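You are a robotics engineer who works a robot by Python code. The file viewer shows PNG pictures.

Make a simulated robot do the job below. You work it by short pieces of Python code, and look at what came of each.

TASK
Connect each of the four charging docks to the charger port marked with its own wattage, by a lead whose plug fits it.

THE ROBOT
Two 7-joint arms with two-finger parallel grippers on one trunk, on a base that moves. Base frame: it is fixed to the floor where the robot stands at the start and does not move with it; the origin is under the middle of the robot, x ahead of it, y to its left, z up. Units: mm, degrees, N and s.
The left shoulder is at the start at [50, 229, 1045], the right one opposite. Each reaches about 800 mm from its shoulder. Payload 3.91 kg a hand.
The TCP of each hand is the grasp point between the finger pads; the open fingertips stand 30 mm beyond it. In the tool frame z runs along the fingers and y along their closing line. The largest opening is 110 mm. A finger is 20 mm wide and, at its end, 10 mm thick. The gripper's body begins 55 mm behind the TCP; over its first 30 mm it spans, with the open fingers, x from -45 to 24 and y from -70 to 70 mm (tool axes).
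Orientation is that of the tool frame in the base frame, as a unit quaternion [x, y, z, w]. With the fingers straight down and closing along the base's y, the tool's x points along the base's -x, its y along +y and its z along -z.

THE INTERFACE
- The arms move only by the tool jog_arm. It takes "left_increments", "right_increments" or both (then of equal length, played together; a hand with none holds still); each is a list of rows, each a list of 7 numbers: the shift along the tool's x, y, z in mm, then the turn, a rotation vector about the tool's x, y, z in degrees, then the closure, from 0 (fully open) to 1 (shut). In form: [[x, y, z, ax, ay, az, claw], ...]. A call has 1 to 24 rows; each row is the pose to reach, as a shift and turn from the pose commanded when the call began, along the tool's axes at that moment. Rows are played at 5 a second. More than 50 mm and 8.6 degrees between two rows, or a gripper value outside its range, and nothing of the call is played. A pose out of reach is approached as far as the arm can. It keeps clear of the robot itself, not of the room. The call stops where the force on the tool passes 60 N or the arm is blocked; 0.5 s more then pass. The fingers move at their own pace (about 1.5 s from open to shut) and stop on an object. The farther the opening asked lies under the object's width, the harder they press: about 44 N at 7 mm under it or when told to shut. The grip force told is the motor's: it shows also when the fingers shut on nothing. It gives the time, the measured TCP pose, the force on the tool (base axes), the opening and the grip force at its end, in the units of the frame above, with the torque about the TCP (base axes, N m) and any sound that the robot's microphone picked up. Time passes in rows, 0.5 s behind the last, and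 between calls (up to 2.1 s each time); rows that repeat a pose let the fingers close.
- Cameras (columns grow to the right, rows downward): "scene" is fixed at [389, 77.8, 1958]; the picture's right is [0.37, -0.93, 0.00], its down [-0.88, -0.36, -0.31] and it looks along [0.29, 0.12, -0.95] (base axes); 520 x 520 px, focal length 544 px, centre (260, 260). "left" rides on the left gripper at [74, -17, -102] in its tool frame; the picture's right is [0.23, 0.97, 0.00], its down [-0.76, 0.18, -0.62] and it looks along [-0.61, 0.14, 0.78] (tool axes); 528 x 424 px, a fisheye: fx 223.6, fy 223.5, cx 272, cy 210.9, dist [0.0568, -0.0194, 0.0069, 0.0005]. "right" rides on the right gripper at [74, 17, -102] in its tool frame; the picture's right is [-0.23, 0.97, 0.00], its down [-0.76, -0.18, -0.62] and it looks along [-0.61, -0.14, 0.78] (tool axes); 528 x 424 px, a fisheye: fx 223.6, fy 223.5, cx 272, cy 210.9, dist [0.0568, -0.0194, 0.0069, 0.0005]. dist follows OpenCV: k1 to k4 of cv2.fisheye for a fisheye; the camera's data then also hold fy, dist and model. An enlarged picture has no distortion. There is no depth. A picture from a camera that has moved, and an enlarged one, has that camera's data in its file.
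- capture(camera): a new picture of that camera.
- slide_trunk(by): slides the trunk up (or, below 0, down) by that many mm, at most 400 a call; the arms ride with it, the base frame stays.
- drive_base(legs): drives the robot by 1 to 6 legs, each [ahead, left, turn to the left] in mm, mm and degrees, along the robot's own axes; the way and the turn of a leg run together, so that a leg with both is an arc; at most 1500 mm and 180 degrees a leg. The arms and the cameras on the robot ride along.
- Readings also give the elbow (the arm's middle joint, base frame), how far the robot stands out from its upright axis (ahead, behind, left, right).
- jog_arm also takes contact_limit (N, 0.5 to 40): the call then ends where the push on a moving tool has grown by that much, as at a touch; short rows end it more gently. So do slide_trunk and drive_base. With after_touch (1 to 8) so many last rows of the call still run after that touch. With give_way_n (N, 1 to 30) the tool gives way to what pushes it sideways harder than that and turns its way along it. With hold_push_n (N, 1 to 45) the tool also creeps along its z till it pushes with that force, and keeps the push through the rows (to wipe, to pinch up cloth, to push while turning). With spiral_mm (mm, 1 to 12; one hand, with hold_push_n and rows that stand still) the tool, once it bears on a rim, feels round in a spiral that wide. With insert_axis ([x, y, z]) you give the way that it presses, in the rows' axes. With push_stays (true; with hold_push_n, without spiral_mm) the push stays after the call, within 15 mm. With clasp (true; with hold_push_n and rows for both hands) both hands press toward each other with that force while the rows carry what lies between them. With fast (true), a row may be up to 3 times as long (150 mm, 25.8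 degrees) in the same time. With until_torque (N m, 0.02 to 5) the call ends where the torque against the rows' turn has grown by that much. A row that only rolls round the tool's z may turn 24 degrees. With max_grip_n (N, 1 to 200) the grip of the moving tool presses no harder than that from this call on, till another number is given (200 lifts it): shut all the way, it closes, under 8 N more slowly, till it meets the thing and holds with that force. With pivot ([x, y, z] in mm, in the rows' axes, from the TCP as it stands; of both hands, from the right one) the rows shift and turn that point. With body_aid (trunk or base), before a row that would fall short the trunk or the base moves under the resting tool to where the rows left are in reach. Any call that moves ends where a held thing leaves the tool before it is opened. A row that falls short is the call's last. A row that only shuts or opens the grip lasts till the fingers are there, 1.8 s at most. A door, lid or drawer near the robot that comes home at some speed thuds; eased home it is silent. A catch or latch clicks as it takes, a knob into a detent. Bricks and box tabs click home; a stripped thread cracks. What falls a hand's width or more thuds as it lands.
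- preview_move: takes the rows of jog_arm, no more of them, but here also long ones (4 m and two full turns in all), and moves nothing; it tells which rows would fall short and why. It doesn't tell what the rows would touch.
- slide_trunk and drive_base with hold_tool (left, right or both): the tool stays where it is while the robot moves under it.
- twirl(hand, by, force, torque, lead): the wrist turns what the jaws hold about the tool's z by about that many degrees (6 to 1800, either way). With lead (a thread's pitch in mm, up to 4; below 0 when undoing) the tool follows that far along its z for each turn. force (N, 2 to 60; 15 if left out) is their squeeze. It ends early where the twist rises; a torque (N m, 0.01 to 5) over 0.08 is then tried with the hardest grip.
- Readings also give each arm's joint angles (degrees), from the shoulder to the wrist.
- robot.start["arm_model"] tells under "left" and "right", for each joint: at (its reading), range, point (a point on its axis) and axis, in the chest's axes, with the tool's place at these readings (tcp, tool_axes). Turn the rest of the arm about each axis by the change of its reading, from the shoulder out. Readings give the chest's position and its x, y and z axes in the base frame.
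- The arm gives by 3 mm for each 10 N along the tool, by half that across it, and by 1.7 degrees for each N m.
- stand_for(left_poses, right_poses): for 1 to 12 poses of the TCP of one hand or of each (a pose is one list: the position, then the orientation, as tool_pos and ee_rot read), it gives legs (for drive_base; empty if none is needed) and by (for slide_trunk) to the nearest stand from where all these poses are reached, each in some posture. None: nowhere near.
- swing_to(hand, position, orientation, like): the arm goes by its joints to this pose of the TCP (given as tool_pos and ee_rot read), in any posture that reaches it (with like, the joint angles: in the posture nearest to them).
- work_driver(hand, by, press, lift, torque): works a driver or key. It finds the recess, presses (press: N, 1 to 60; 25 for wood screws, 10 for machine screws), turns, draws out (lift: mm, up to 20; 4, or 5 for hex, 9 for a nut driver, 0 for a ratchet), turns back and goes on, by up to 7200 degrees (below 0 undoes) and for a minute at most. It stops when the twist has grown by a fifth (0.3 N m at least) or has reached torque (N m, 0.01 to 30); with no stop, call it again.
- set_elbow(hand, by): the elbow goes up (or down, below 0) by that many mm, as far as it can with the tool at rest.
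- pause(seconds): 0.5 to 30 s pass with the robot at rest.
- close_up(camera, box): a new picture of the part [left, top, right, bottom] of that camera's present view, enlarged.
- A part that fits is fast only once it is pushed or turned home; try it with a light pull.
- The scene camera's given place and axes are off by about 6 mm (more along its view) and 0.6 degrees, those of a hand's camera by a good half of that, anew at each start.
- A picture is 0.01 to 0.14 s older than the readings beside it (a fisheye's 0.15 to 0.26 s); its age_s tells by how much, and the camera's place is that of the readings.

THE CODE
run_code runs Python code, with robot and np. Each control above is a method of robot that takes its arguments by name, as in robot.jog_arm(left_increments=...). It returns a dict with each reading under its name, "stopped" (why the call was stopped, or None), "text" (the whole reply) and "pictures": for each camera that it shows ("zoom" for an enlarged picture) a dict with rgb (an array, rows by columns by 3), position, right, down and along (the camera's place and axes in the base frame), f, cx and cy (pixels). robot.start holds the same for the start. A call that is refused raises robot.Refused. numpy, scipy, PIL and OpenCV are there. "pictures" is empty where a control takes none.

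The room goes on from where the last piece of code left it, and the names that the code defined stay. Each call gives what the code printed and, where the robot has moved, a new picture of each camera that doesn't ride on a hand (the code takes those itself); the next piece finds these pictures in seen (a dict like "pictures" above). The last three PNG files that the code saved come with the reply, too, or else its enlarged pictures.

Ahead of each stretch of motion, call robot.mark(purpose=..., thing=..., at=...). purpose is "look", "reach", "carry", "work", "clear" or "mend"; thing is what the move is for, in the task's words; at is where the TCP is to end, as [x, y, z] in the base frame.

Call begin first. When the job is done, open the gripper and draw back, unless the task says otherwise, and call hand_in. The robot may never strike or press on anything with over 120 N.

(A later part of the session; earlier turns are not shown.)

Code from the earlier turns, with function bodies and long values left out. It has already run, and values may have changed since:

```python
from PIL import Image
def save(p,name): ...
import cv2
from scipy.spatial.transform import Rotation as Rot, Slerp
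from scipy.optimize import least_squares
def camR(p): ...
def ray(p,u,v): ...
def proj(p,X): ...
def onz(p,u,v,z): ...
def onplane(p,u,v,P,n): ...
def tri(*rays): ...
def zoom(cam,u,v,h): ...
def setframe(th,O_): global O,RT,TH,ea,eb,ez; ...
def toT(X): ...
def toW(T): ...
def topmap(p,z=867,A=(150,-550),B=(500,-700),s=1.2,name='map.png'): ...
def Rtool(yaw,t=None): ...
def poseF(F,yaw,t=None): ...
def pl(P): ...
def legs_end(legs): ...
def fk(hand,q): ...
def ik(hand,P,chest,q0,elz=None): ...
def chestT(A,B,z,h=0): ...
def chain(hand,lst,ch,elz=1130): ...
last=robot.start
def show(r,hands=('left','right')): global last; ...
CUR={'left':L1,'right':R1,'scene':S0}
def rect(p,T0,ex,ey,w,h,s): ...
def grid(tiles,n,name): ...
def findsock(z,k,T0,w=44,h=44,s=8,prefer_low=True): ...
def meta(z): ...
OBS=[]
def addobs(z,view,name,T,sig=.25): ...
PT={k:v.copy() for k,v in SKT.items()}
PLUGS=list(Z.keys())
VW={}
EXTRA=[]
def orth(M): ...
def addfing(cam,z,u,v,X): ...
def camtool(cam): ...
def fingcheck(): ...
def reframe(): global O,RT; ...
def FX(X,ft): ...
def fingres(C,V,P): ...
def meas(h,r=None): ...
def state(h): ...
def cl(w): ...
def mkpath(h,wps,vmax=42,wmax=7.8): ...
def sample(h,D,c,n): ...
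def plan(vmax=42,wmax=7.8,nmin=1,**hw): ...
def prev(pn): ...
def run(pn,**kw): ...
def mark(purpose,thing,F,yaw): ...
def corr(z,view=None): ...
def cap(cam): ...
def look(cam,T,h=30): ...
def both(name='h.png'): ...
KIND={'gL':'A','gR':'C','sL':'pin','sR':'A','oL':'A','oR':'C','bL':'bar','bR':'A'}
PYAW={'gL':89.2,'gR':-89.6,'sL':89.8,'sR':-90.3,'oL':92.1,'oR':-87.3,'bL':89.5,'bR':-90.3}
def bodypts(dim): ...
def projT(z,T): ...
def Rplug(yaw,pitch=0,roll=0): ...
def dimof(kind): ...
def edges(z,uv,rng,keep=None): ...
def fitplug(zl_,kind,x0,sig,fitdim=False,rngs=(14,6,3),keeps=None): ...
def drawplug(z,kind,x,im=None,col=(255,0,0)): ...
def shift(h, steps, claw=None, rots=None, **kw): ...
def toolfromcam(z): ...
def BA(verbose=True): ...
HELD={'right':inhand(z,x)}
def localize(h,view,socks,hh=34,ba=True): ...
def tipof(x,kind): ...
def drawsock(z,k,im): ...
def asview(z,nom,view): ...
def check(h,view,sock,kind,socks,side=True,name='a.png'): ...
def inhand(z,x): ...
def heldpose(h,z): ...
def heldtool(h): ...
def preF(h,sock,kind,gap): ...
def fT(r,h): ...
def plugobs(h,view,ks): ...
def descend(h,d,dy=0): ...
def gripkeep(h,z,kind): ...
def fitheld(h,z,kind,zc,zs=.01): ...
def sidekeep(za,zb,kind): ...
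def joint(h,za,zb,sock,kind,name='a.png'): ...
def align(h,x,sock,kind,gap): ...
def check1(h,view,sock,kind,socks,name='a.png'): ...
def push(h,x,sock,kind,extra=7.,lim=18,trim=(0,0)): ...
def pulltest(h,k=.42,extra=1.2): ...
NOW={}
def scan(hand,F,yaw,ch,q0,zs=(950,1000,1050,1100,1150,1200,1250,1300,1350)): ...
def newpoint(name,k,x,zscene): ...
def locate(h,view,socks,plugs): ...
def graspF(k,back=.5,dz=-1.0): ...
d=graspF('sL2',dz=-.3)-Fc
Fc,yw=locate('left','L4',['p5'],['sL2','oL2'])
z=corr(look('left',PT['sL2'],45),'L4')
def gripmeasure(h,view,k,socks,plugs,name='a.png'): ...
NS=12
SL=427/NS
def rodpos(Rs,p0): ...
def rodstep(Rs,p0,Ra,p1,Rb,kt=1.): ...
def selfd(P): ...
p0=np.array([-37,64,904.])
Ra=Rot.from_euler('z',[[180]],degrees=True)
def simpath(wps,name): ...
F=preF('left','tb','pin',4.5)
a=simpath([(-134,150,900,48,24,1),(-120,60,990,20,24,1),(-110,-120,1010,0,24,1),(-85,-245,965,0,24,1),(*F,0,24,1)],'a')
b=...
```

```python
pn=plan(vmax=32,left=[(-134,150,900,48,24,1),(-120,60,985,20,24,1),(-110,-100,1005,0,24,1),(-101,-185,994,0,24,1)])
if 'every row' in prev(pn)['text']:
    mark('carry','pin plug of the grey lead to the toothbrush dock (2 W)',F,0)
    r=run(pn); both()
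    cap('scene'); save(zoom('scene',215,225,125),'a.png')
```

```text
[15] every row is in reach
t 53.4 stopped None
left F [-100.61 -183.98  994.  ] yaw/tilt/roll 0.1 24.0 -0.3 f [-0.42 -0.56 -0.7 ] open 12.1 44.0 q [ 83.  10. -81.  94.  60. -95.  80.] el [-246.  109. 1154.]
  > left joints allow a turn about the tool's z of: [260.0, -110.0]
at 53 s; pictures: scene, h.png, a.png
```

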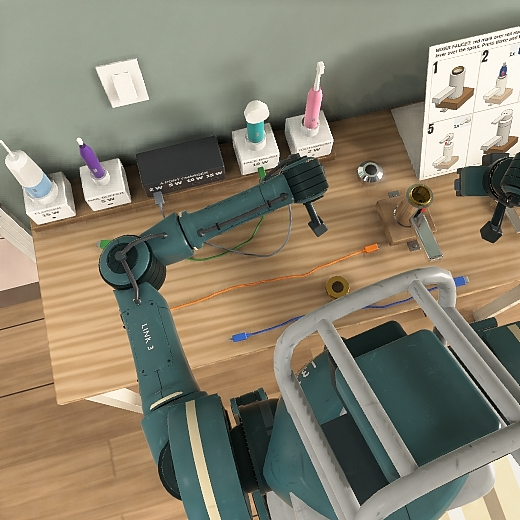

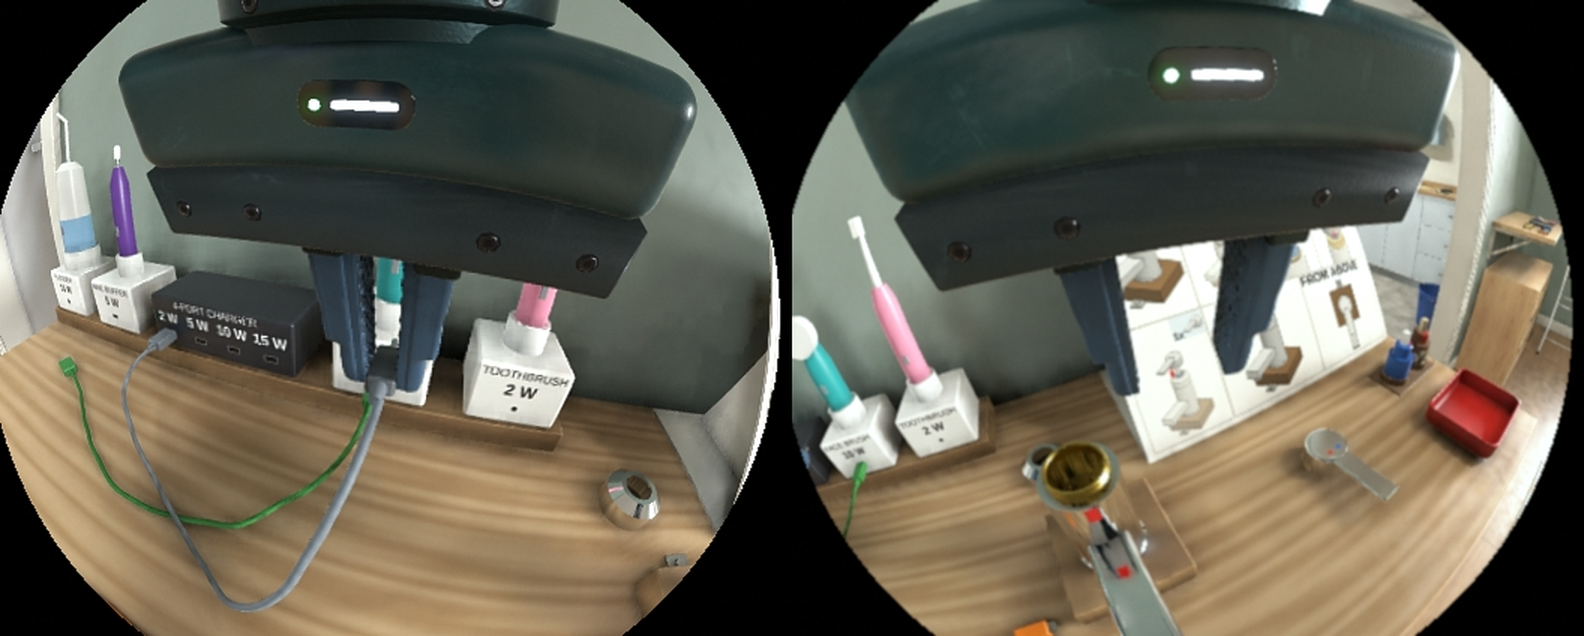

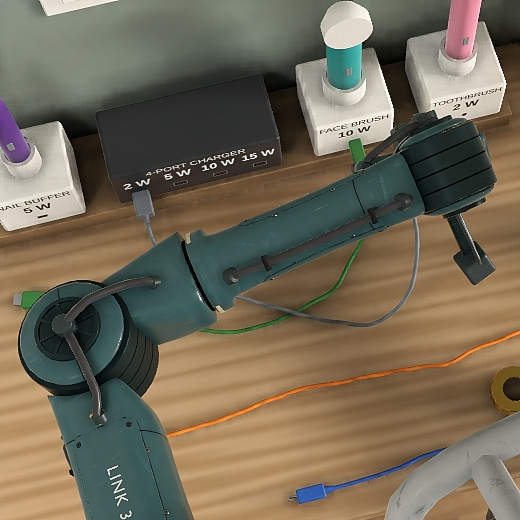

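```python
Fc,yw=locate('left','L6',['p5','p15','tb','nb'],[])
F=preF('left','tb','pin',3.5); off=state('left')[:3]-Fc; print(F,off)
pn=plan(vmax=24,left=[(-80,-250,962,0,24,1),(-50,-279,920,0,24,1),(*(F+off),0,24,1)])
if 'every row' in prev(pn)['text']:
    r=run(pn); both()
    x,za=check1('left','L7','tb','pin',['p10','p15'])
```

```text
L6 p5 [ 0.   -2.12 -1.38] 0.91
L6 p15 [ 0.   -2.12 -1.38] 0.91
L6 tb [ 0.   -2.12 -1.12] 0.98
L6 nb [ 0.   -2.12 -1.5 ] 0.99
rms 0.30998421463072173 [('R9', 'gR', 0.9), ('R12', 'p15', 0.8), ('L1', 'sL', 0.7), ('R7', 'p10', 0.7)]
F [-100.39 -182.42  993.71] 0.13252666837593963 view [ 1.57  1.07 -0.24 -0.06  0.03  0.03]
[ -30.44 -283.85  903.14] [-0.22 -1.57  0.29]
[9] every row is in reach
t 55.6 stopped None
left F [ -28.9  -285.12  903.16] yaw/tilt/roll 0.0 24.3 0.3 f [-0.58  0.06 -0.5 ] open 12.1 44.3 q [ 77. -15. -87.  50.  54. -78.  68.] el [-265.  -23. 1124.]
  > left joints allow a turn about the tool's z of: [240.0, -110.0]
L7 p10 [ 0.    0.88 -2.5 ] 0.9
L7 p15 [ 0.    1.12 -2.5 ] 0.9
rms 0.3204480611746737 [('R9', 'gR', 0.9), ('R12', 'p15', 0.8), ('L1', 'sL', 0.7), ('R7', 'p10', 0.7)]
L7 [-0.64  1.47 -0.34 -0.08  0.05  0.05]
F [ -30.19 -284.03  903.09] plug [ -30.18 -283.79  904.51    0.05    0.28    0.36] tip-sock [-3.2  -0.22  0.18]
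at 56 s; pictures: scene, h.png, a.png
```

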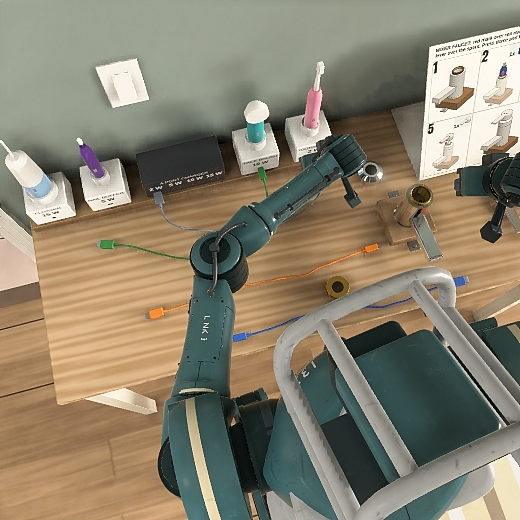

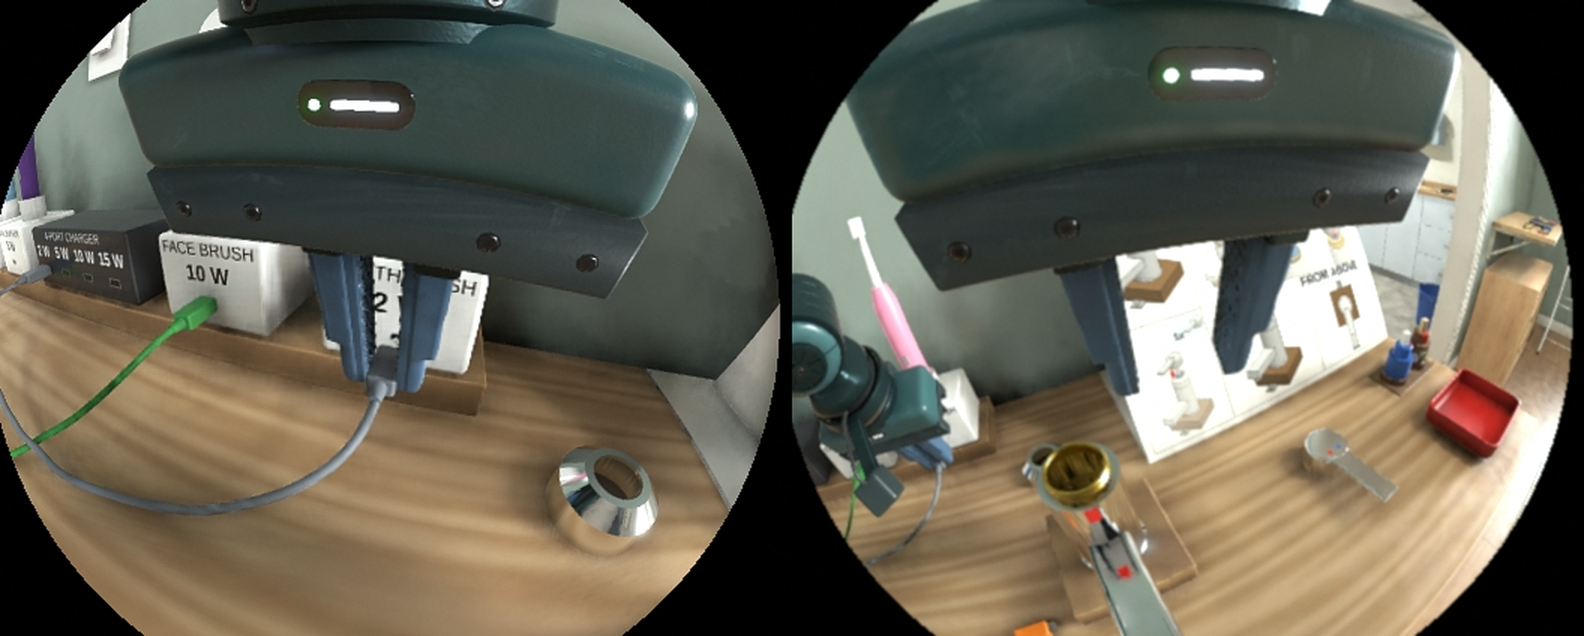

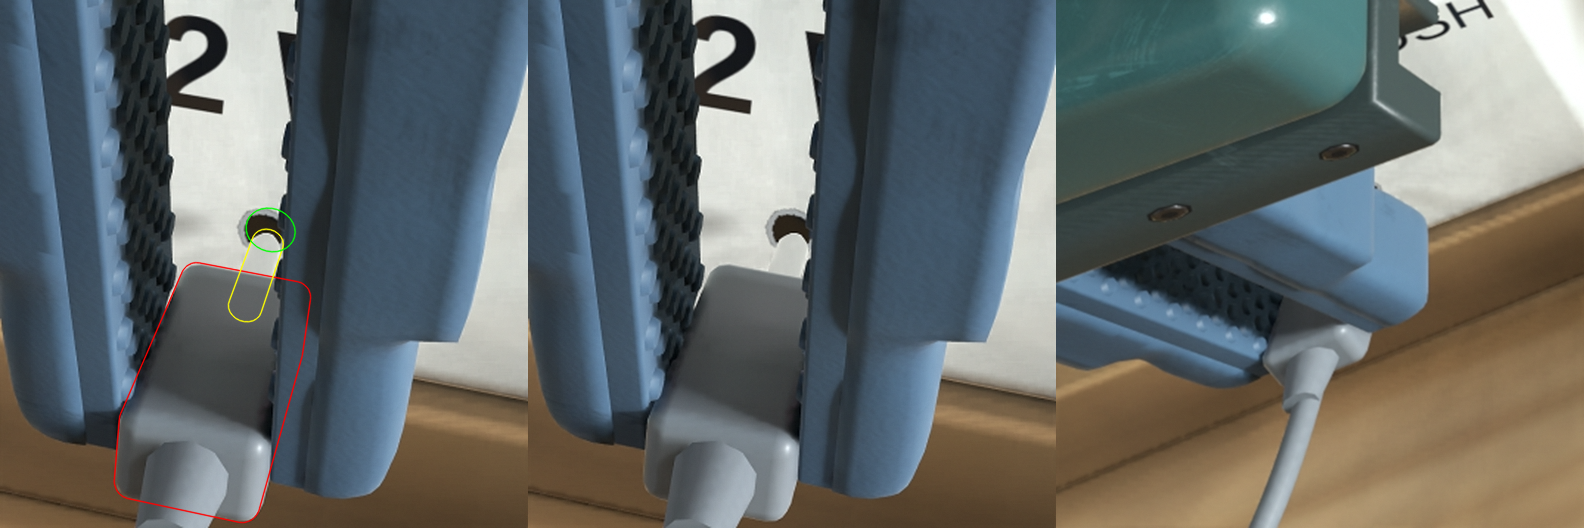

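```python
def clickobs(z,view,k,u,v,sig=.1):
    T=toT(onplane(z,528-u,528-v,toW(PT[k]),ea)); print('click',T-PT[k]); addobs(z,view,k,T,sig); BA(False); return corr(z,view)
def big(z,sock,kind,x,hw=130):
    u,v=np.clip(projT(z,(x[:3]+2*PT[sock])/3)[0].astype(int),hw,528-hw); s=390/hw
    q=dict(z); q['rgb']=cv2.resize(z['rgb'][v-hw:v+hw,u-hw:u+hw],(780,780),interpolation=cv2.INTER_CUBIC); q['f']=z['f']*s; q['cx']=(z['cx']-u+hw)*s; q['cy']=(z['cy']-v+hw)*s
    return [drawsock(q,sock,drawplug(q,kind,x))[::-1,::-1],q['rgb'][::-1,::-1]]
def refit(h,view,sock,kind,store=True):
    x0=heldpose(h,corr(CUR[h],view)); z=corr(look(h,x0[:3]+[3,0,0],36),view)
    x=fitplug([z],kind,x0,[.3,.3,.3,.3,1.5,.3],rngs=(7,4,3),keeps=[gripkeep(h,z,kind)])
    print('before',x0,tipof(x0,kind)-PT[sock]); print('refit',x[:6],tipof(x,kind)-PT[sock])
    if store: HELD[h]=inhand(z,x)
    grid(big(z,sock,kind,x,230),2,'a.png'); return x
za=clickobs(za,'L7','tb',261.5,229.5)
x=refit('left','L7','tb','pin')
```

```text
click [ 0.    1.03 -0.14]
rms 0.31264247244673604 [('R9', 'gR', 0.9), ('R12', 'p15', 0.8), ('L1', 'sL', 0.7), ('R7', 'p10', 0.7)]
before [ -30.76 -284.72  905.08    0.06    0.28    0.33] [-3.74 -1.31  0.63]
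refit [ -30.78 -284.74  905.04    0.1    -0.66    0.32] [-3.76 -1.31  0.14]
at 56 s; pictures: a.png
```

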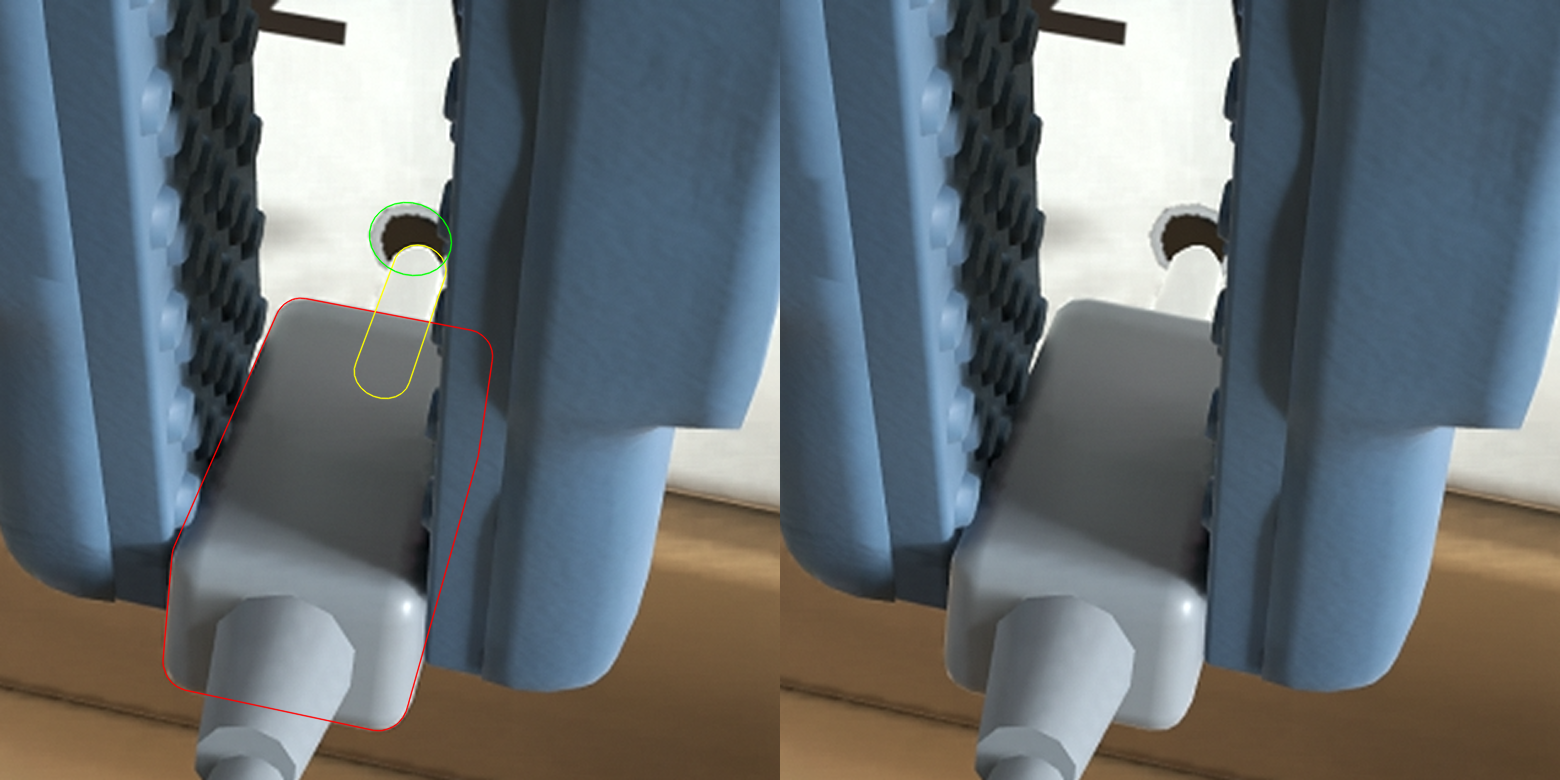

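```python
mark('work','push the grey pin plug into the toothbrush dock',preF('left','tb','pin',-13.5),0)
r=shift('left',[[1.3,.8,-.1],[2.3,1.3,-.25]])
x,za=check1('left','L8','tb','pin',['p10','p15'])
grid(big(za,'tb','pin',x),2,'b.png')
```

```text
t 56.3 stopped None
left F [ -26.65 -283.87  902.13] yaw/tilt/roll 0.2 24.2 0.2 f [ 0.26 -0.82 -0.9 ] open 12.1 44.0 q [ 77. -15. -87.  50.  54. -77.  68.] el [-265.  -23. 1124.]
  > left joints allow a turn about the tool's z of: [240.0, -110.0]
L8 p10 [0.   0.   0.12] 0.89
L8 p15 [0.   0.12 0.  ] 0.89
rms 0.31314573384587735 [('R9', 'gR', 0.9), ('L1', 'sL', 0.7), ('R12', 'p15', 0.7), ('R7', 'p10', 0.7)]
L8 [-0.1   0.09  0.01  0.    0.   -0.04]
F [ -27.76 -283.41  902.71] plug [ -27.82 -283.2   904.2     0.18   -0.72    0.25] tip-sock [-0.79  0.25 -0.72]
at 56 s; pictures: scene, a.png, b.png
```

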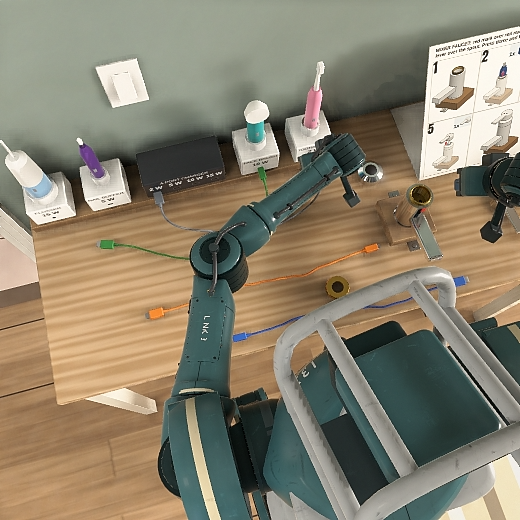

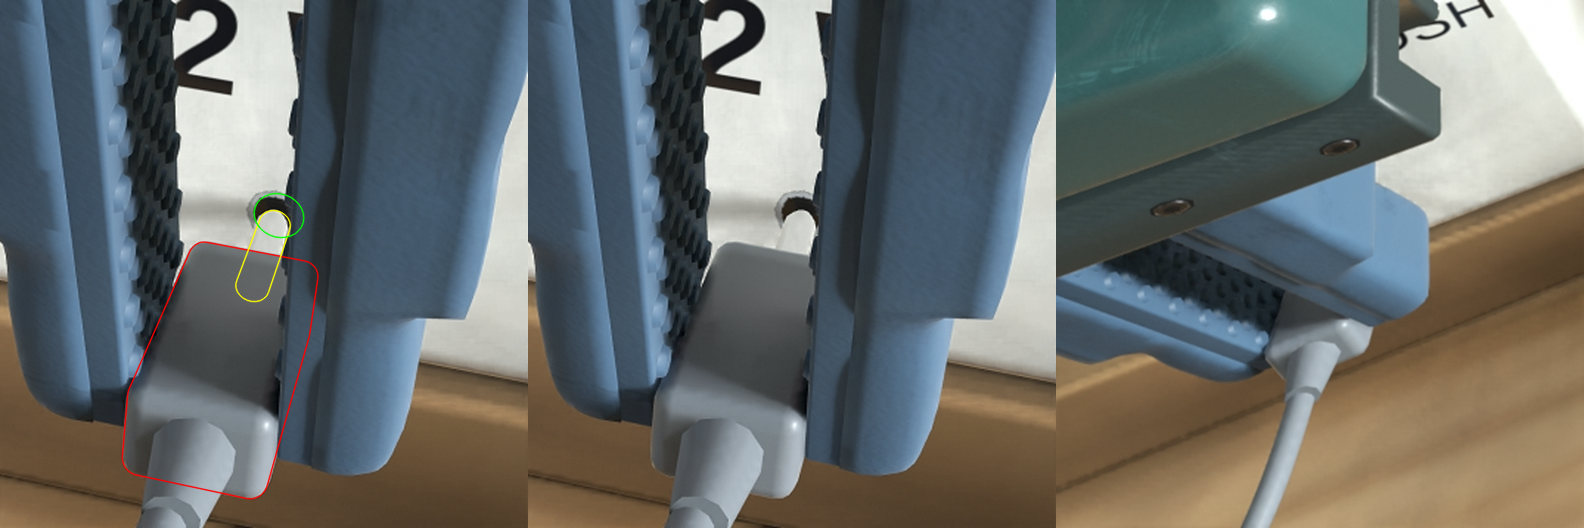

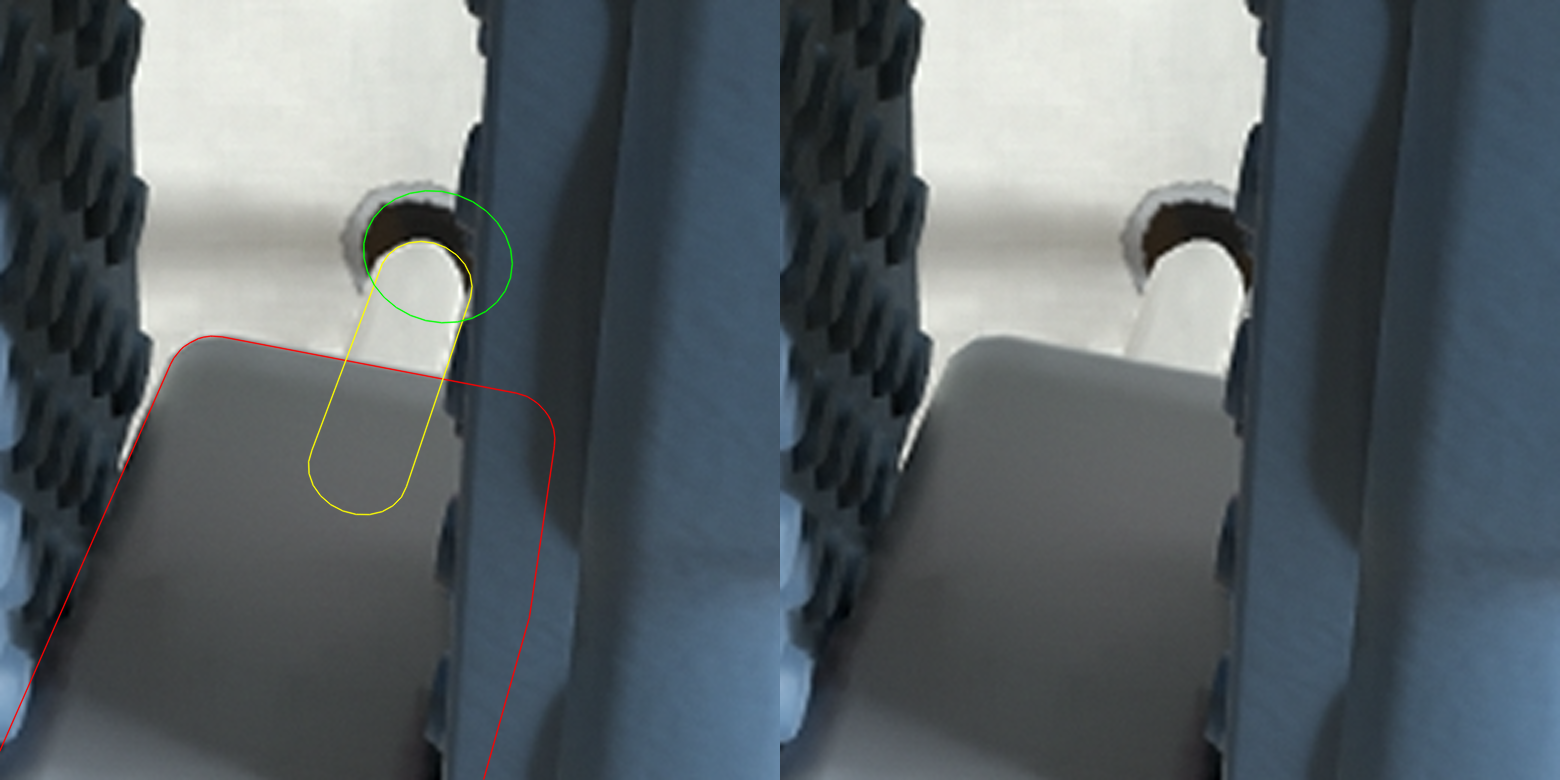

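```python
za=clickobs(za,'L8','tb',271.3,213); x=heldpose('left',za); print(x,tipof(x,'pin')-PT['tb'])
r=push('left',x,'tb','pin',trim=(0,-.2))
x,za=check1('left','L9','tb','pin',['p10','p15'])
```

```text
click [0.   0.88 0.17]
rms 0.31603141735654683 [('R9', 'gR', 0.9), ('L1', 'sL', 0.7), ('R7', 'p10', 0.7), ('R7', 'p15', 0.7)]
[ -28.45 -283.99  904.52    0.16   -0.72    0.27] [-1.39 -0.7  -0.53]
t 60.1 stopped None
left F [ -12.28 -284.    904.51] yaw/tilt/roll 0.1 23.1 0.3 f [-15.84   1.89  -0.7 ] open 12.1 44.1 q [ 78. -18. -85.  41.  55. -76.  62.] el [-269.  -40. 1128.]
  > left joints allow a turn about the tool's z of: [230.0, -120.0]
  > heard: snap
L9 p10 [0.   0.25 0.12] 0.88
L9 p15 [0.   0.25 0.  ] 0.89
rms 0.3158515005108343 [('R9', 'gR', 0.9), ('L1', 'sL', 0.7), ('R7', 'p10', 0.7), ('R7', 'p15', 0.7)]
L9 [ 0.01  0.09  0.12  0.   -0.01 -0.04]
F [ -12.55 -283.15  902.99] plug [ -12.64 -282.96  904.58    0.15   -1.8     0.31] tip-sock [14.41  0.34 -0.97]
at 60 s; pictures: scene, a.png
```

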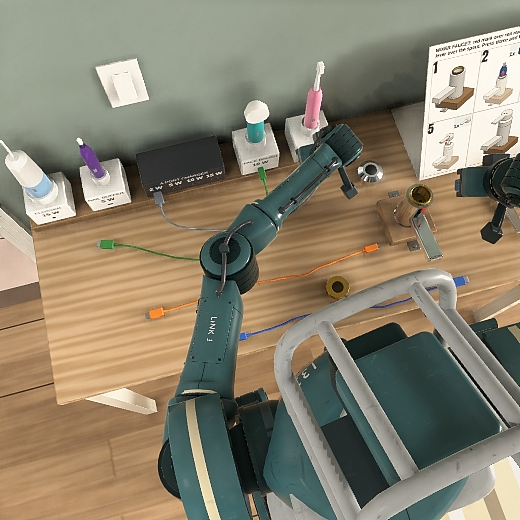

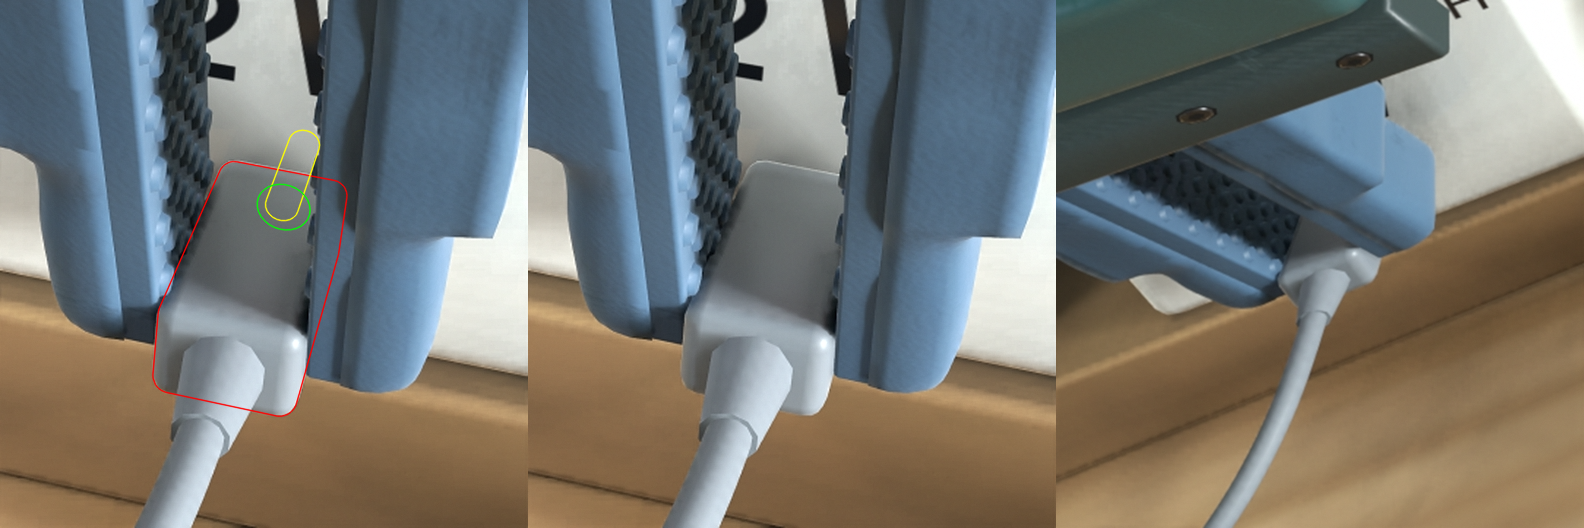

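```python
def pulltest(h,k=.42,extra=2.6):
    b=-fT(last,h)[0]*k+extra
    r=shift(h,[[-b*.5,0,0]]+[[-b,0,0]]*3); f=fT(r,h); print('pull',b,f)
    if f[0]<1.5:
        r=shift(h,[[-min(2,(3-f[0])*.4),0,0]]*3); f=fT(r,h); print('pull more',f)
    return f
def release(h,f,w):
    b=f[0]*.4; return shift(h,[[b,0,0],[b,0,0]],claw=[1,cl(w)])
f=pulltest('left')
assert f[0]>1.5
mark('clear','pin plug of the grey lead',(-30,-283,945),0)
release('left',f,34)
g=np.r_[PT['gL2'],PYAW['gL2']]
pn=plan(left=[(-30,-283,945,0,24,cl(34)),(-85,-150,985,15,24,cl(36)),(-95,130,955,68,24,cl(36)),(g[0]-4,g[1]-11,g[2]+28,g[3],24,cl(36))])
if 'every row' in prev(pn)['text']:
    mark('reach','USB-A plug of the green lead',g[:3],g[3]); r=run(pn); both()
    cap('scene'); grid([zoom('scene',240,200,100)['rgb'],look('right',PT['tb']-[15,0,0],20)['rgb'][::-1,::-1],look('left',g[:3],45)['rgb'][::-1,::-1]],3,'a.png')
```

```text
t 61.0 stopped None
left F [ -13.48 -283.86  902.88] yaw/tilt/roll 0.0 24.4 0.1 f [ 4.9 -2.3 -0.6] open 12.1 43.8 q [ 77. -16. -86.  45.  54. -76.  64.] el [-266.  -33. 1123.]
  > left_mean force: [4.79, 0.37, -1.12]
  > right_mean force: [-0.17, -0.26, -0.19]
  > left joints allow a turn about the tool's z of: [240.0, -120.0]
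pull 9.25245792983676 [ 4.05 -2.58 -1.12]
t 61.7 stopped None
left F [ -11.05 -281.57  904.3 ] yaw/tilt/roll -0.1 24.0 0.2 f [-0.44  0.58 -0.3 ] open 34.1 0.0 q [ 77. -17. -85.  44.  54. -76.  63.] el [-268.  -31. 1121.]
  > left joints allow a turn about the tool's z of: [240.0, -120.0]
[16] every row is in reach
t 65.3 stopped None
left F [-81.65 183.99 894.34] yaw/tilt/roll 73.3 24.2 0.2 f [ 0.5  0.5 -0.3] open 34.1 0.0 q [ 78.  47. -89.  91.  60. -94. 118.] el [-333.  288. 1141.]
  > left joints allow a turn about the tool's z of: [290.0, -60.0]
at 65 s; pictures: scene, h.png, a.png
```

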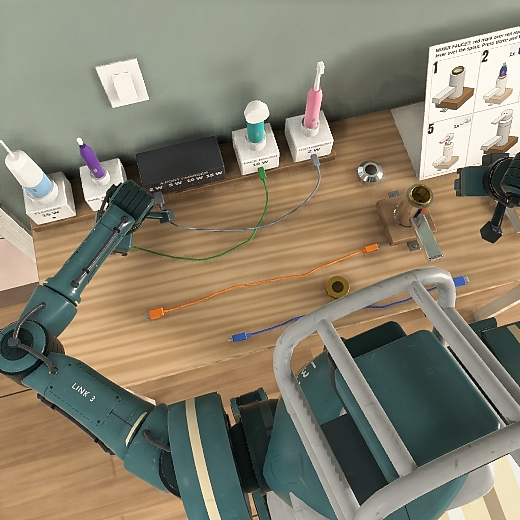

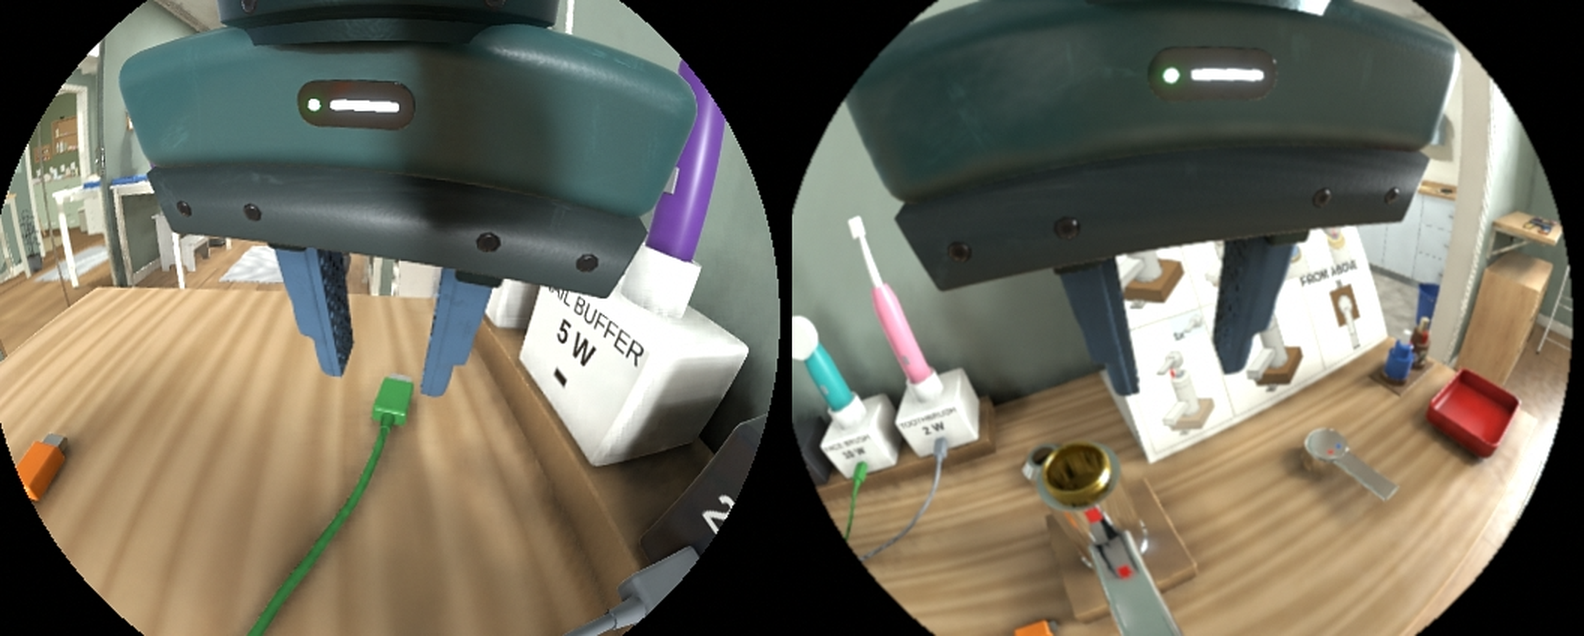

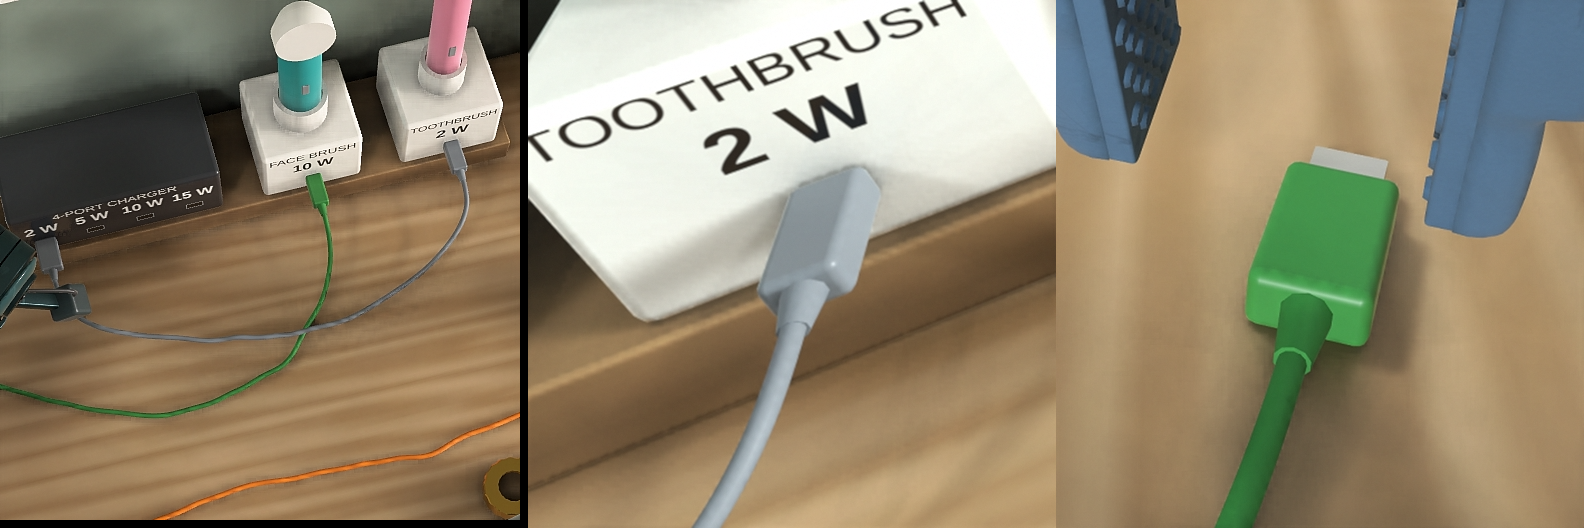

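```python
Fc,yw=locate('left','L10',['nb'],['gL2'])
d=graspF('gL2',dz=-.5)-Fc; print(d,PT['gL2'])
assert np.linalg.norm(d-[8,11,-28])<7
r=descend('left',d,PYAW['gL2']-yw)
Fc,yw=locate('left','L11',['nb'],['gL2']); e=graspF('gL2',dz=-1.)-Fc; print(e)
assert np.linalg.norm(e)<3.5 and not r['stopped']
r=shift('left',[e*.8]*2,claw=[cl(29),1])
x=gripmeasure('left','L12','gL2',['nb'],[])
```

```text
L10 nb [ 0.   -0.12 -0.38] 0.98
gL2 [ 1.38  2.22 -2.23] 72.65591780164331
rms 0.3184708551456235 [('R9', 'gR', 0.9), ('L1', 'sL', 0.8), ('R7', 'p10', 0.8), ('R7', 'p15', 0.7)]
F [-80.41 184.58 894.68] 73.30997529934123 view [ 0.58  0.55 -1.14 -0.    0.02 -0.01]
[  7.97  11.76 -28.65] [-72.29 196.81 866.53]
t 67.2 stopped None
left F [-71.37 195.67 865.14] yaw/tilt/roll 73.1 24.2 0.2 f [-0.22  1.04 -0.6 ] open 34.1 0.1 q [ 75.  46. -89.  86.  58. -90. 116.] el [-335.  286. 1126.]
  > left joints allow a turn about the tool's z of: [290.0, -60.0]
L11 nb [ 0.    1.38 -0.12] 0.98
gL2 [ 0.19  2.61 -1.02] 72.33214700719427
rms 0.31919647261198214 [('R9', 'gR', 0.9), ('L1', 'sL', 0.8), ('R7', 'p10', 0.8), ('R7', 'p15', 0.7)]
F [-71.43 196.21 865.83] 73.1790605011 view [-0.13 -0.44 -0.96  0.02 -0.01  0.  ]
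[-1.    0.22 -0.18]
t 68.2 stopped None
left F [-73.02 197.25 865.87] yaw/tilt/roll 72.9 23.9 0.2 f [-0.16 -0.88  0.6 ] open 16.7 43.9 q [ 75.  47. -89.  87.  58. -89. 116.] el [-334.  290. 1125.]
  > left joints allow a turn about the tool's z of: [290.0, -60.0]
L12 nb [ 0.   -0.12  0.38] 0.98
rms 0.31818219855390345 [('R9', 'gR', 0.9), ('L1', 'sL', 0.8), ('R7', 'p10', 0.8), ('R7', 'p15', 0.7)]
F [-72.89 197.07 865.12] 72.8103505684113 view [ 0.14 -0.23  0.08  0.01  0.01  0.  ]
held [-72.94 198.37 865.89  72.82  -0.     0.11] [-1.43  0.43 -0.2 ]
rms 0.31712575451006214 [('R9', 'gR', 0.9), ('L1', 'sL', 0.8), ('R7', 'p10', 0.8), ('R7', 'p15', 0.7)]
held [-73.04 197.33 866.67  72.82  -0.     0.09] [-0.86  0.22 -1.36]
moved [-0.76  0.4  -0.  ] F-plug [ 0.14 -0.29 -1.59]
at 68 s; pictures: scene, a.png
```

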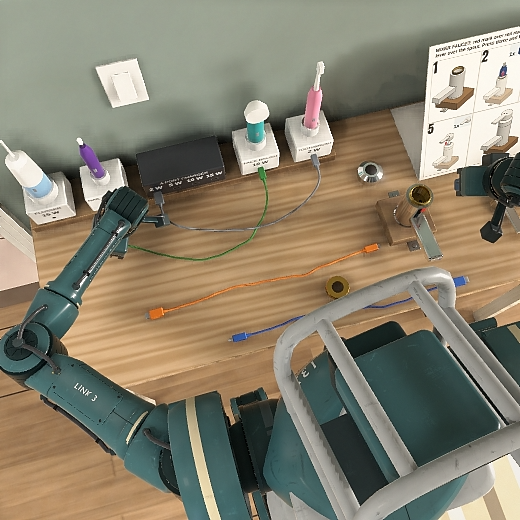

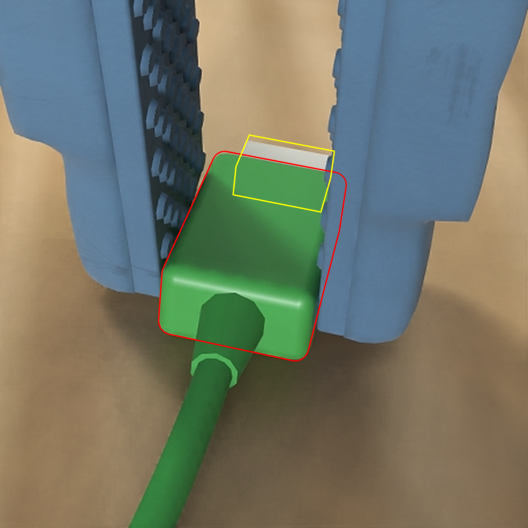

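```python
F=preF('left','p10','A',4.5); off=state('left')[:3]-toolfromcam(corr(CUR['left'],'L12'))[0]; print(F,off)
pn=plan(vmax=32,left=[(-75,190,895,68,24,1),(-68,120,940,25,24,1),(-52,40,942,0,24,1),(-36,-12,915,0,24,1),(*(F+off),0,24,1)])
if 'every row' in prev(pn)['text']:
    mark('carry','USB-A plug of the green lead to the 10 W charger port',F,0)
    r=run(pn); both()
    x,za=check1('left','L13','p10','A',['nb','p5','p15','tb'],name='b.png')
    x=refit('left','L13','p10','A')
```

```text
[-27.08 -19.34 903.2 ] [-0.12  0.21  0.79]
[15] every row is in reach
t 71.6 stopped None
left F [-27.09 -20.49 903.63] yaw/tilt/roll -0.1 24.2 0.2 f [0.04 0.22 0.1 ] open 16.7 44.1 q [ 80.  32. -90.  92.  59. -73.  64.] el [-287.  226. 1135.]
  > left joints allow a turn about the tool's z of: [240.0, -170.0]
L13 nb [ 0.   -2.75 -0.75] 0.98
L13 p5 [ 0.   -1.75 -0.38] 0.51
L13 p15 [ 0.   -1.   -0.38] 0.86
L13 tb [ 0.    7.   -0.62] 0.38
rms 0.3151164911411238 [('R9', 'gR', 0.9), ('L1', 'sL', 0.8), ('R7', 'p10', 0.8), ('R7', 'p15', 0.7)]
L13 [ 0.91  0.55 -1.13 -0.04  0.08  0.07]
F [-26.69 -20.06 903.39] plug [-26.52 -19.84 905.06   0.02   0.27   0.25] tip-sock [-4.21 -0.66  0.37]
before [-26.52 -19.84 905.06   0.02   0.27   0.25] [-4.21 -0.66  0.37]
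refit [-26.5  -19.78 905.07   0.2   -0.34   0.11] [-4.2  -0.53  0.15]
at 72 s; pictures: scene, h.png, b.png, a.png
```

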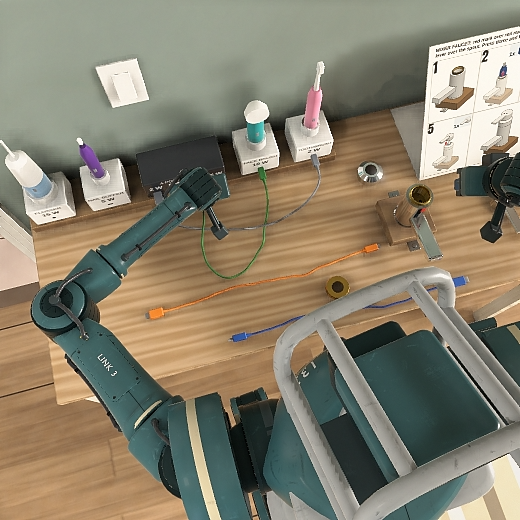

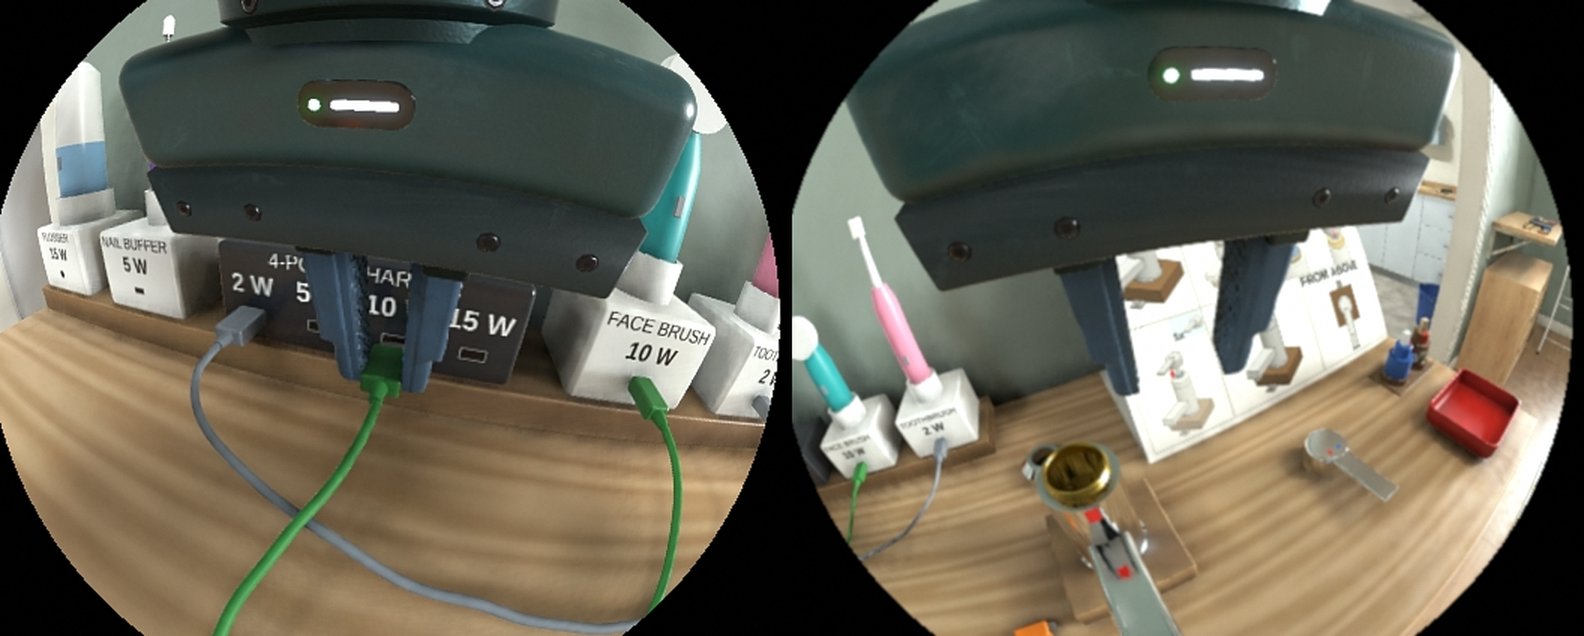

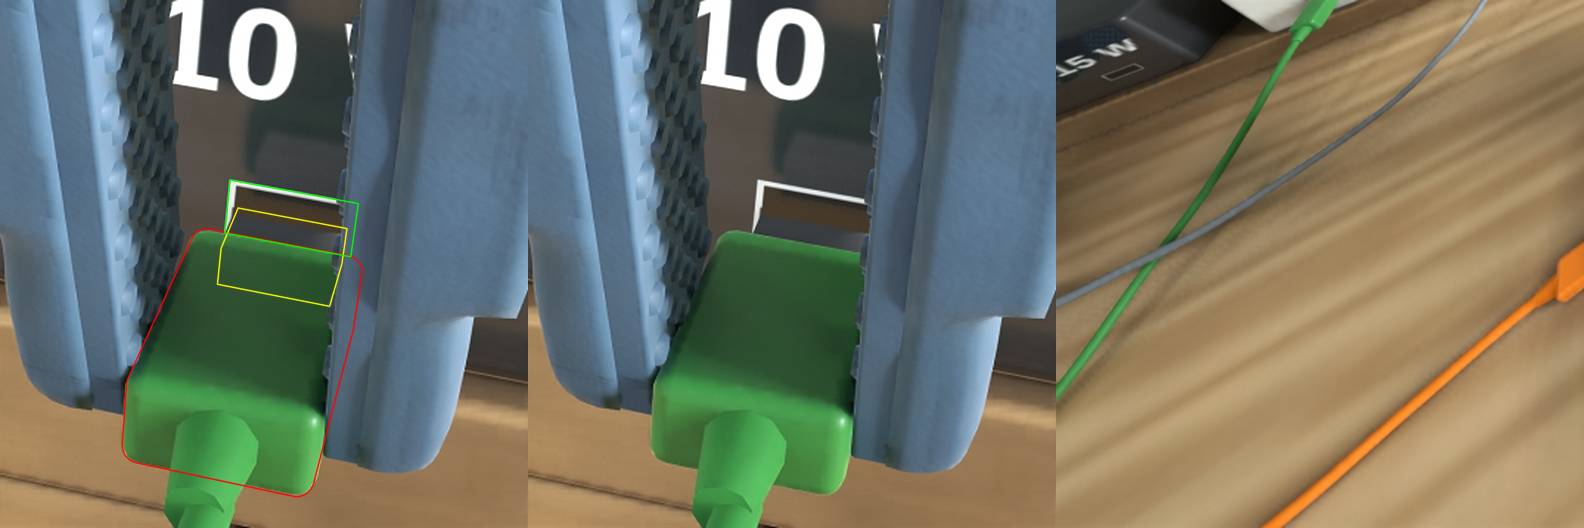

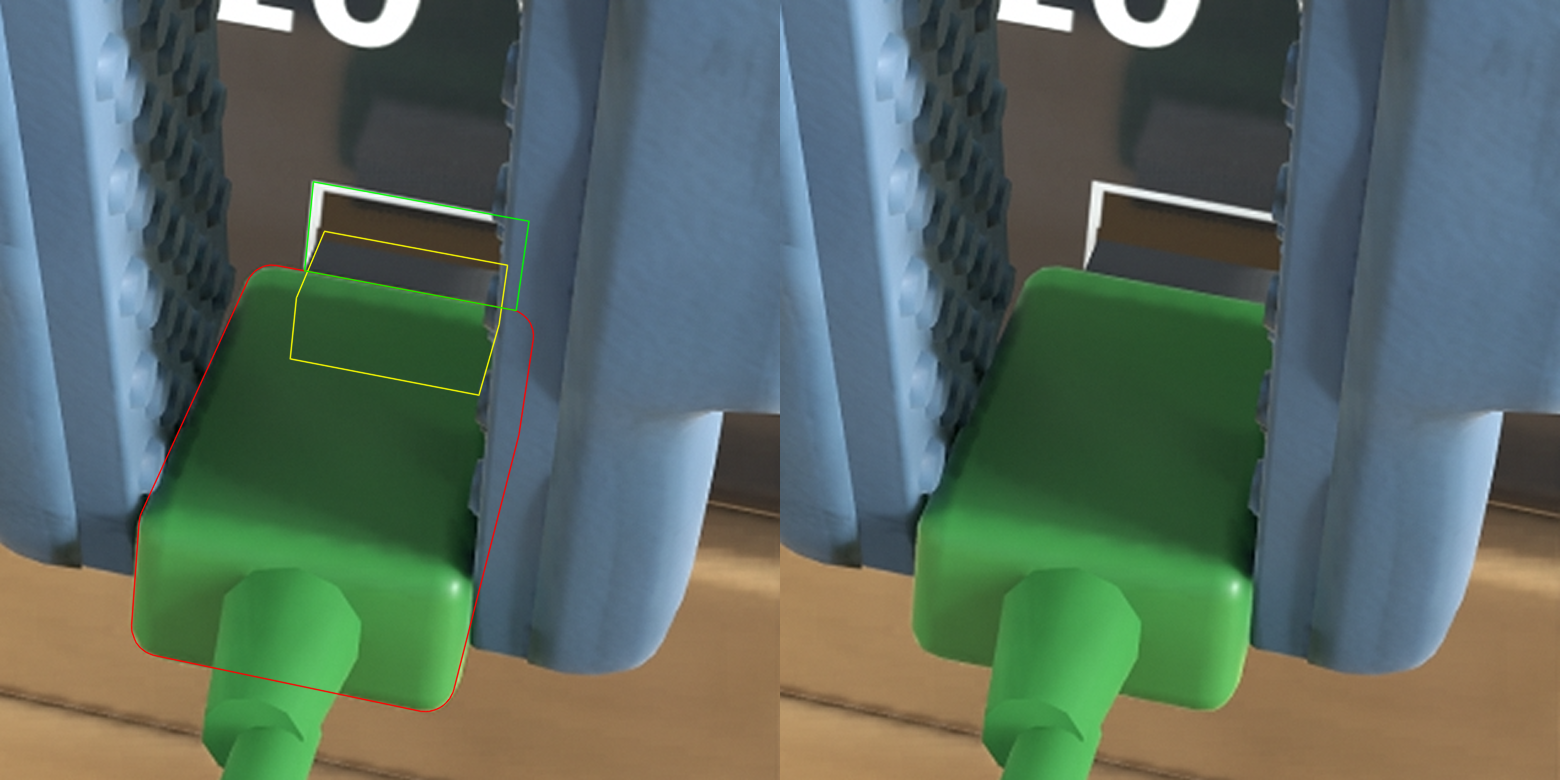

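```python
mark('work','push the green USB-A plug into the 10 W charger port',preF('left','p10','A',-8.5),0)
r=push('left',x,'p10','A',extra=7.5)
x,za=check1('left','L14','p10','A',['nb','p15','fl'])
```

```text
t 74.7 stopped None
left F [-13.14 -19.6  904.18] yaw/tilt/roll -0.2 23.4 0.2 f [-14.12   0.35   2.5 ] open 16.7 44.3 q [ 80.  31. -90.  87.  61. -72.  60.] el [-282.  216. 1138.]
  > left joints allow a turn about the tool's z of: [240.0, -170.0]
  > heard: snap
L14 nb [0.   1.62 0.38] 0.98
L14 p15 [ 0.    0.75 -0.5 ] 0.89
L14 fl [0.   1.5  0.75] 0.99
rms 0.31479836314010884 [('R9', 'gR', 0.9), ('L1', 'sL', 0.8), ('R7', 'p10', 0.7), ('R7', 'p15', 0.7)]
L14 [-0.94  0.03  0.56  0.01  0.01 -0.15]
F [-13.28 -19.56 902.98] plug [-13.03 -19.29 904.61   0.09  -1.02   0.14] tip-sock [ 9.29 -0.13 -0.55]
at 75 s; pictures: scene, a.png
```

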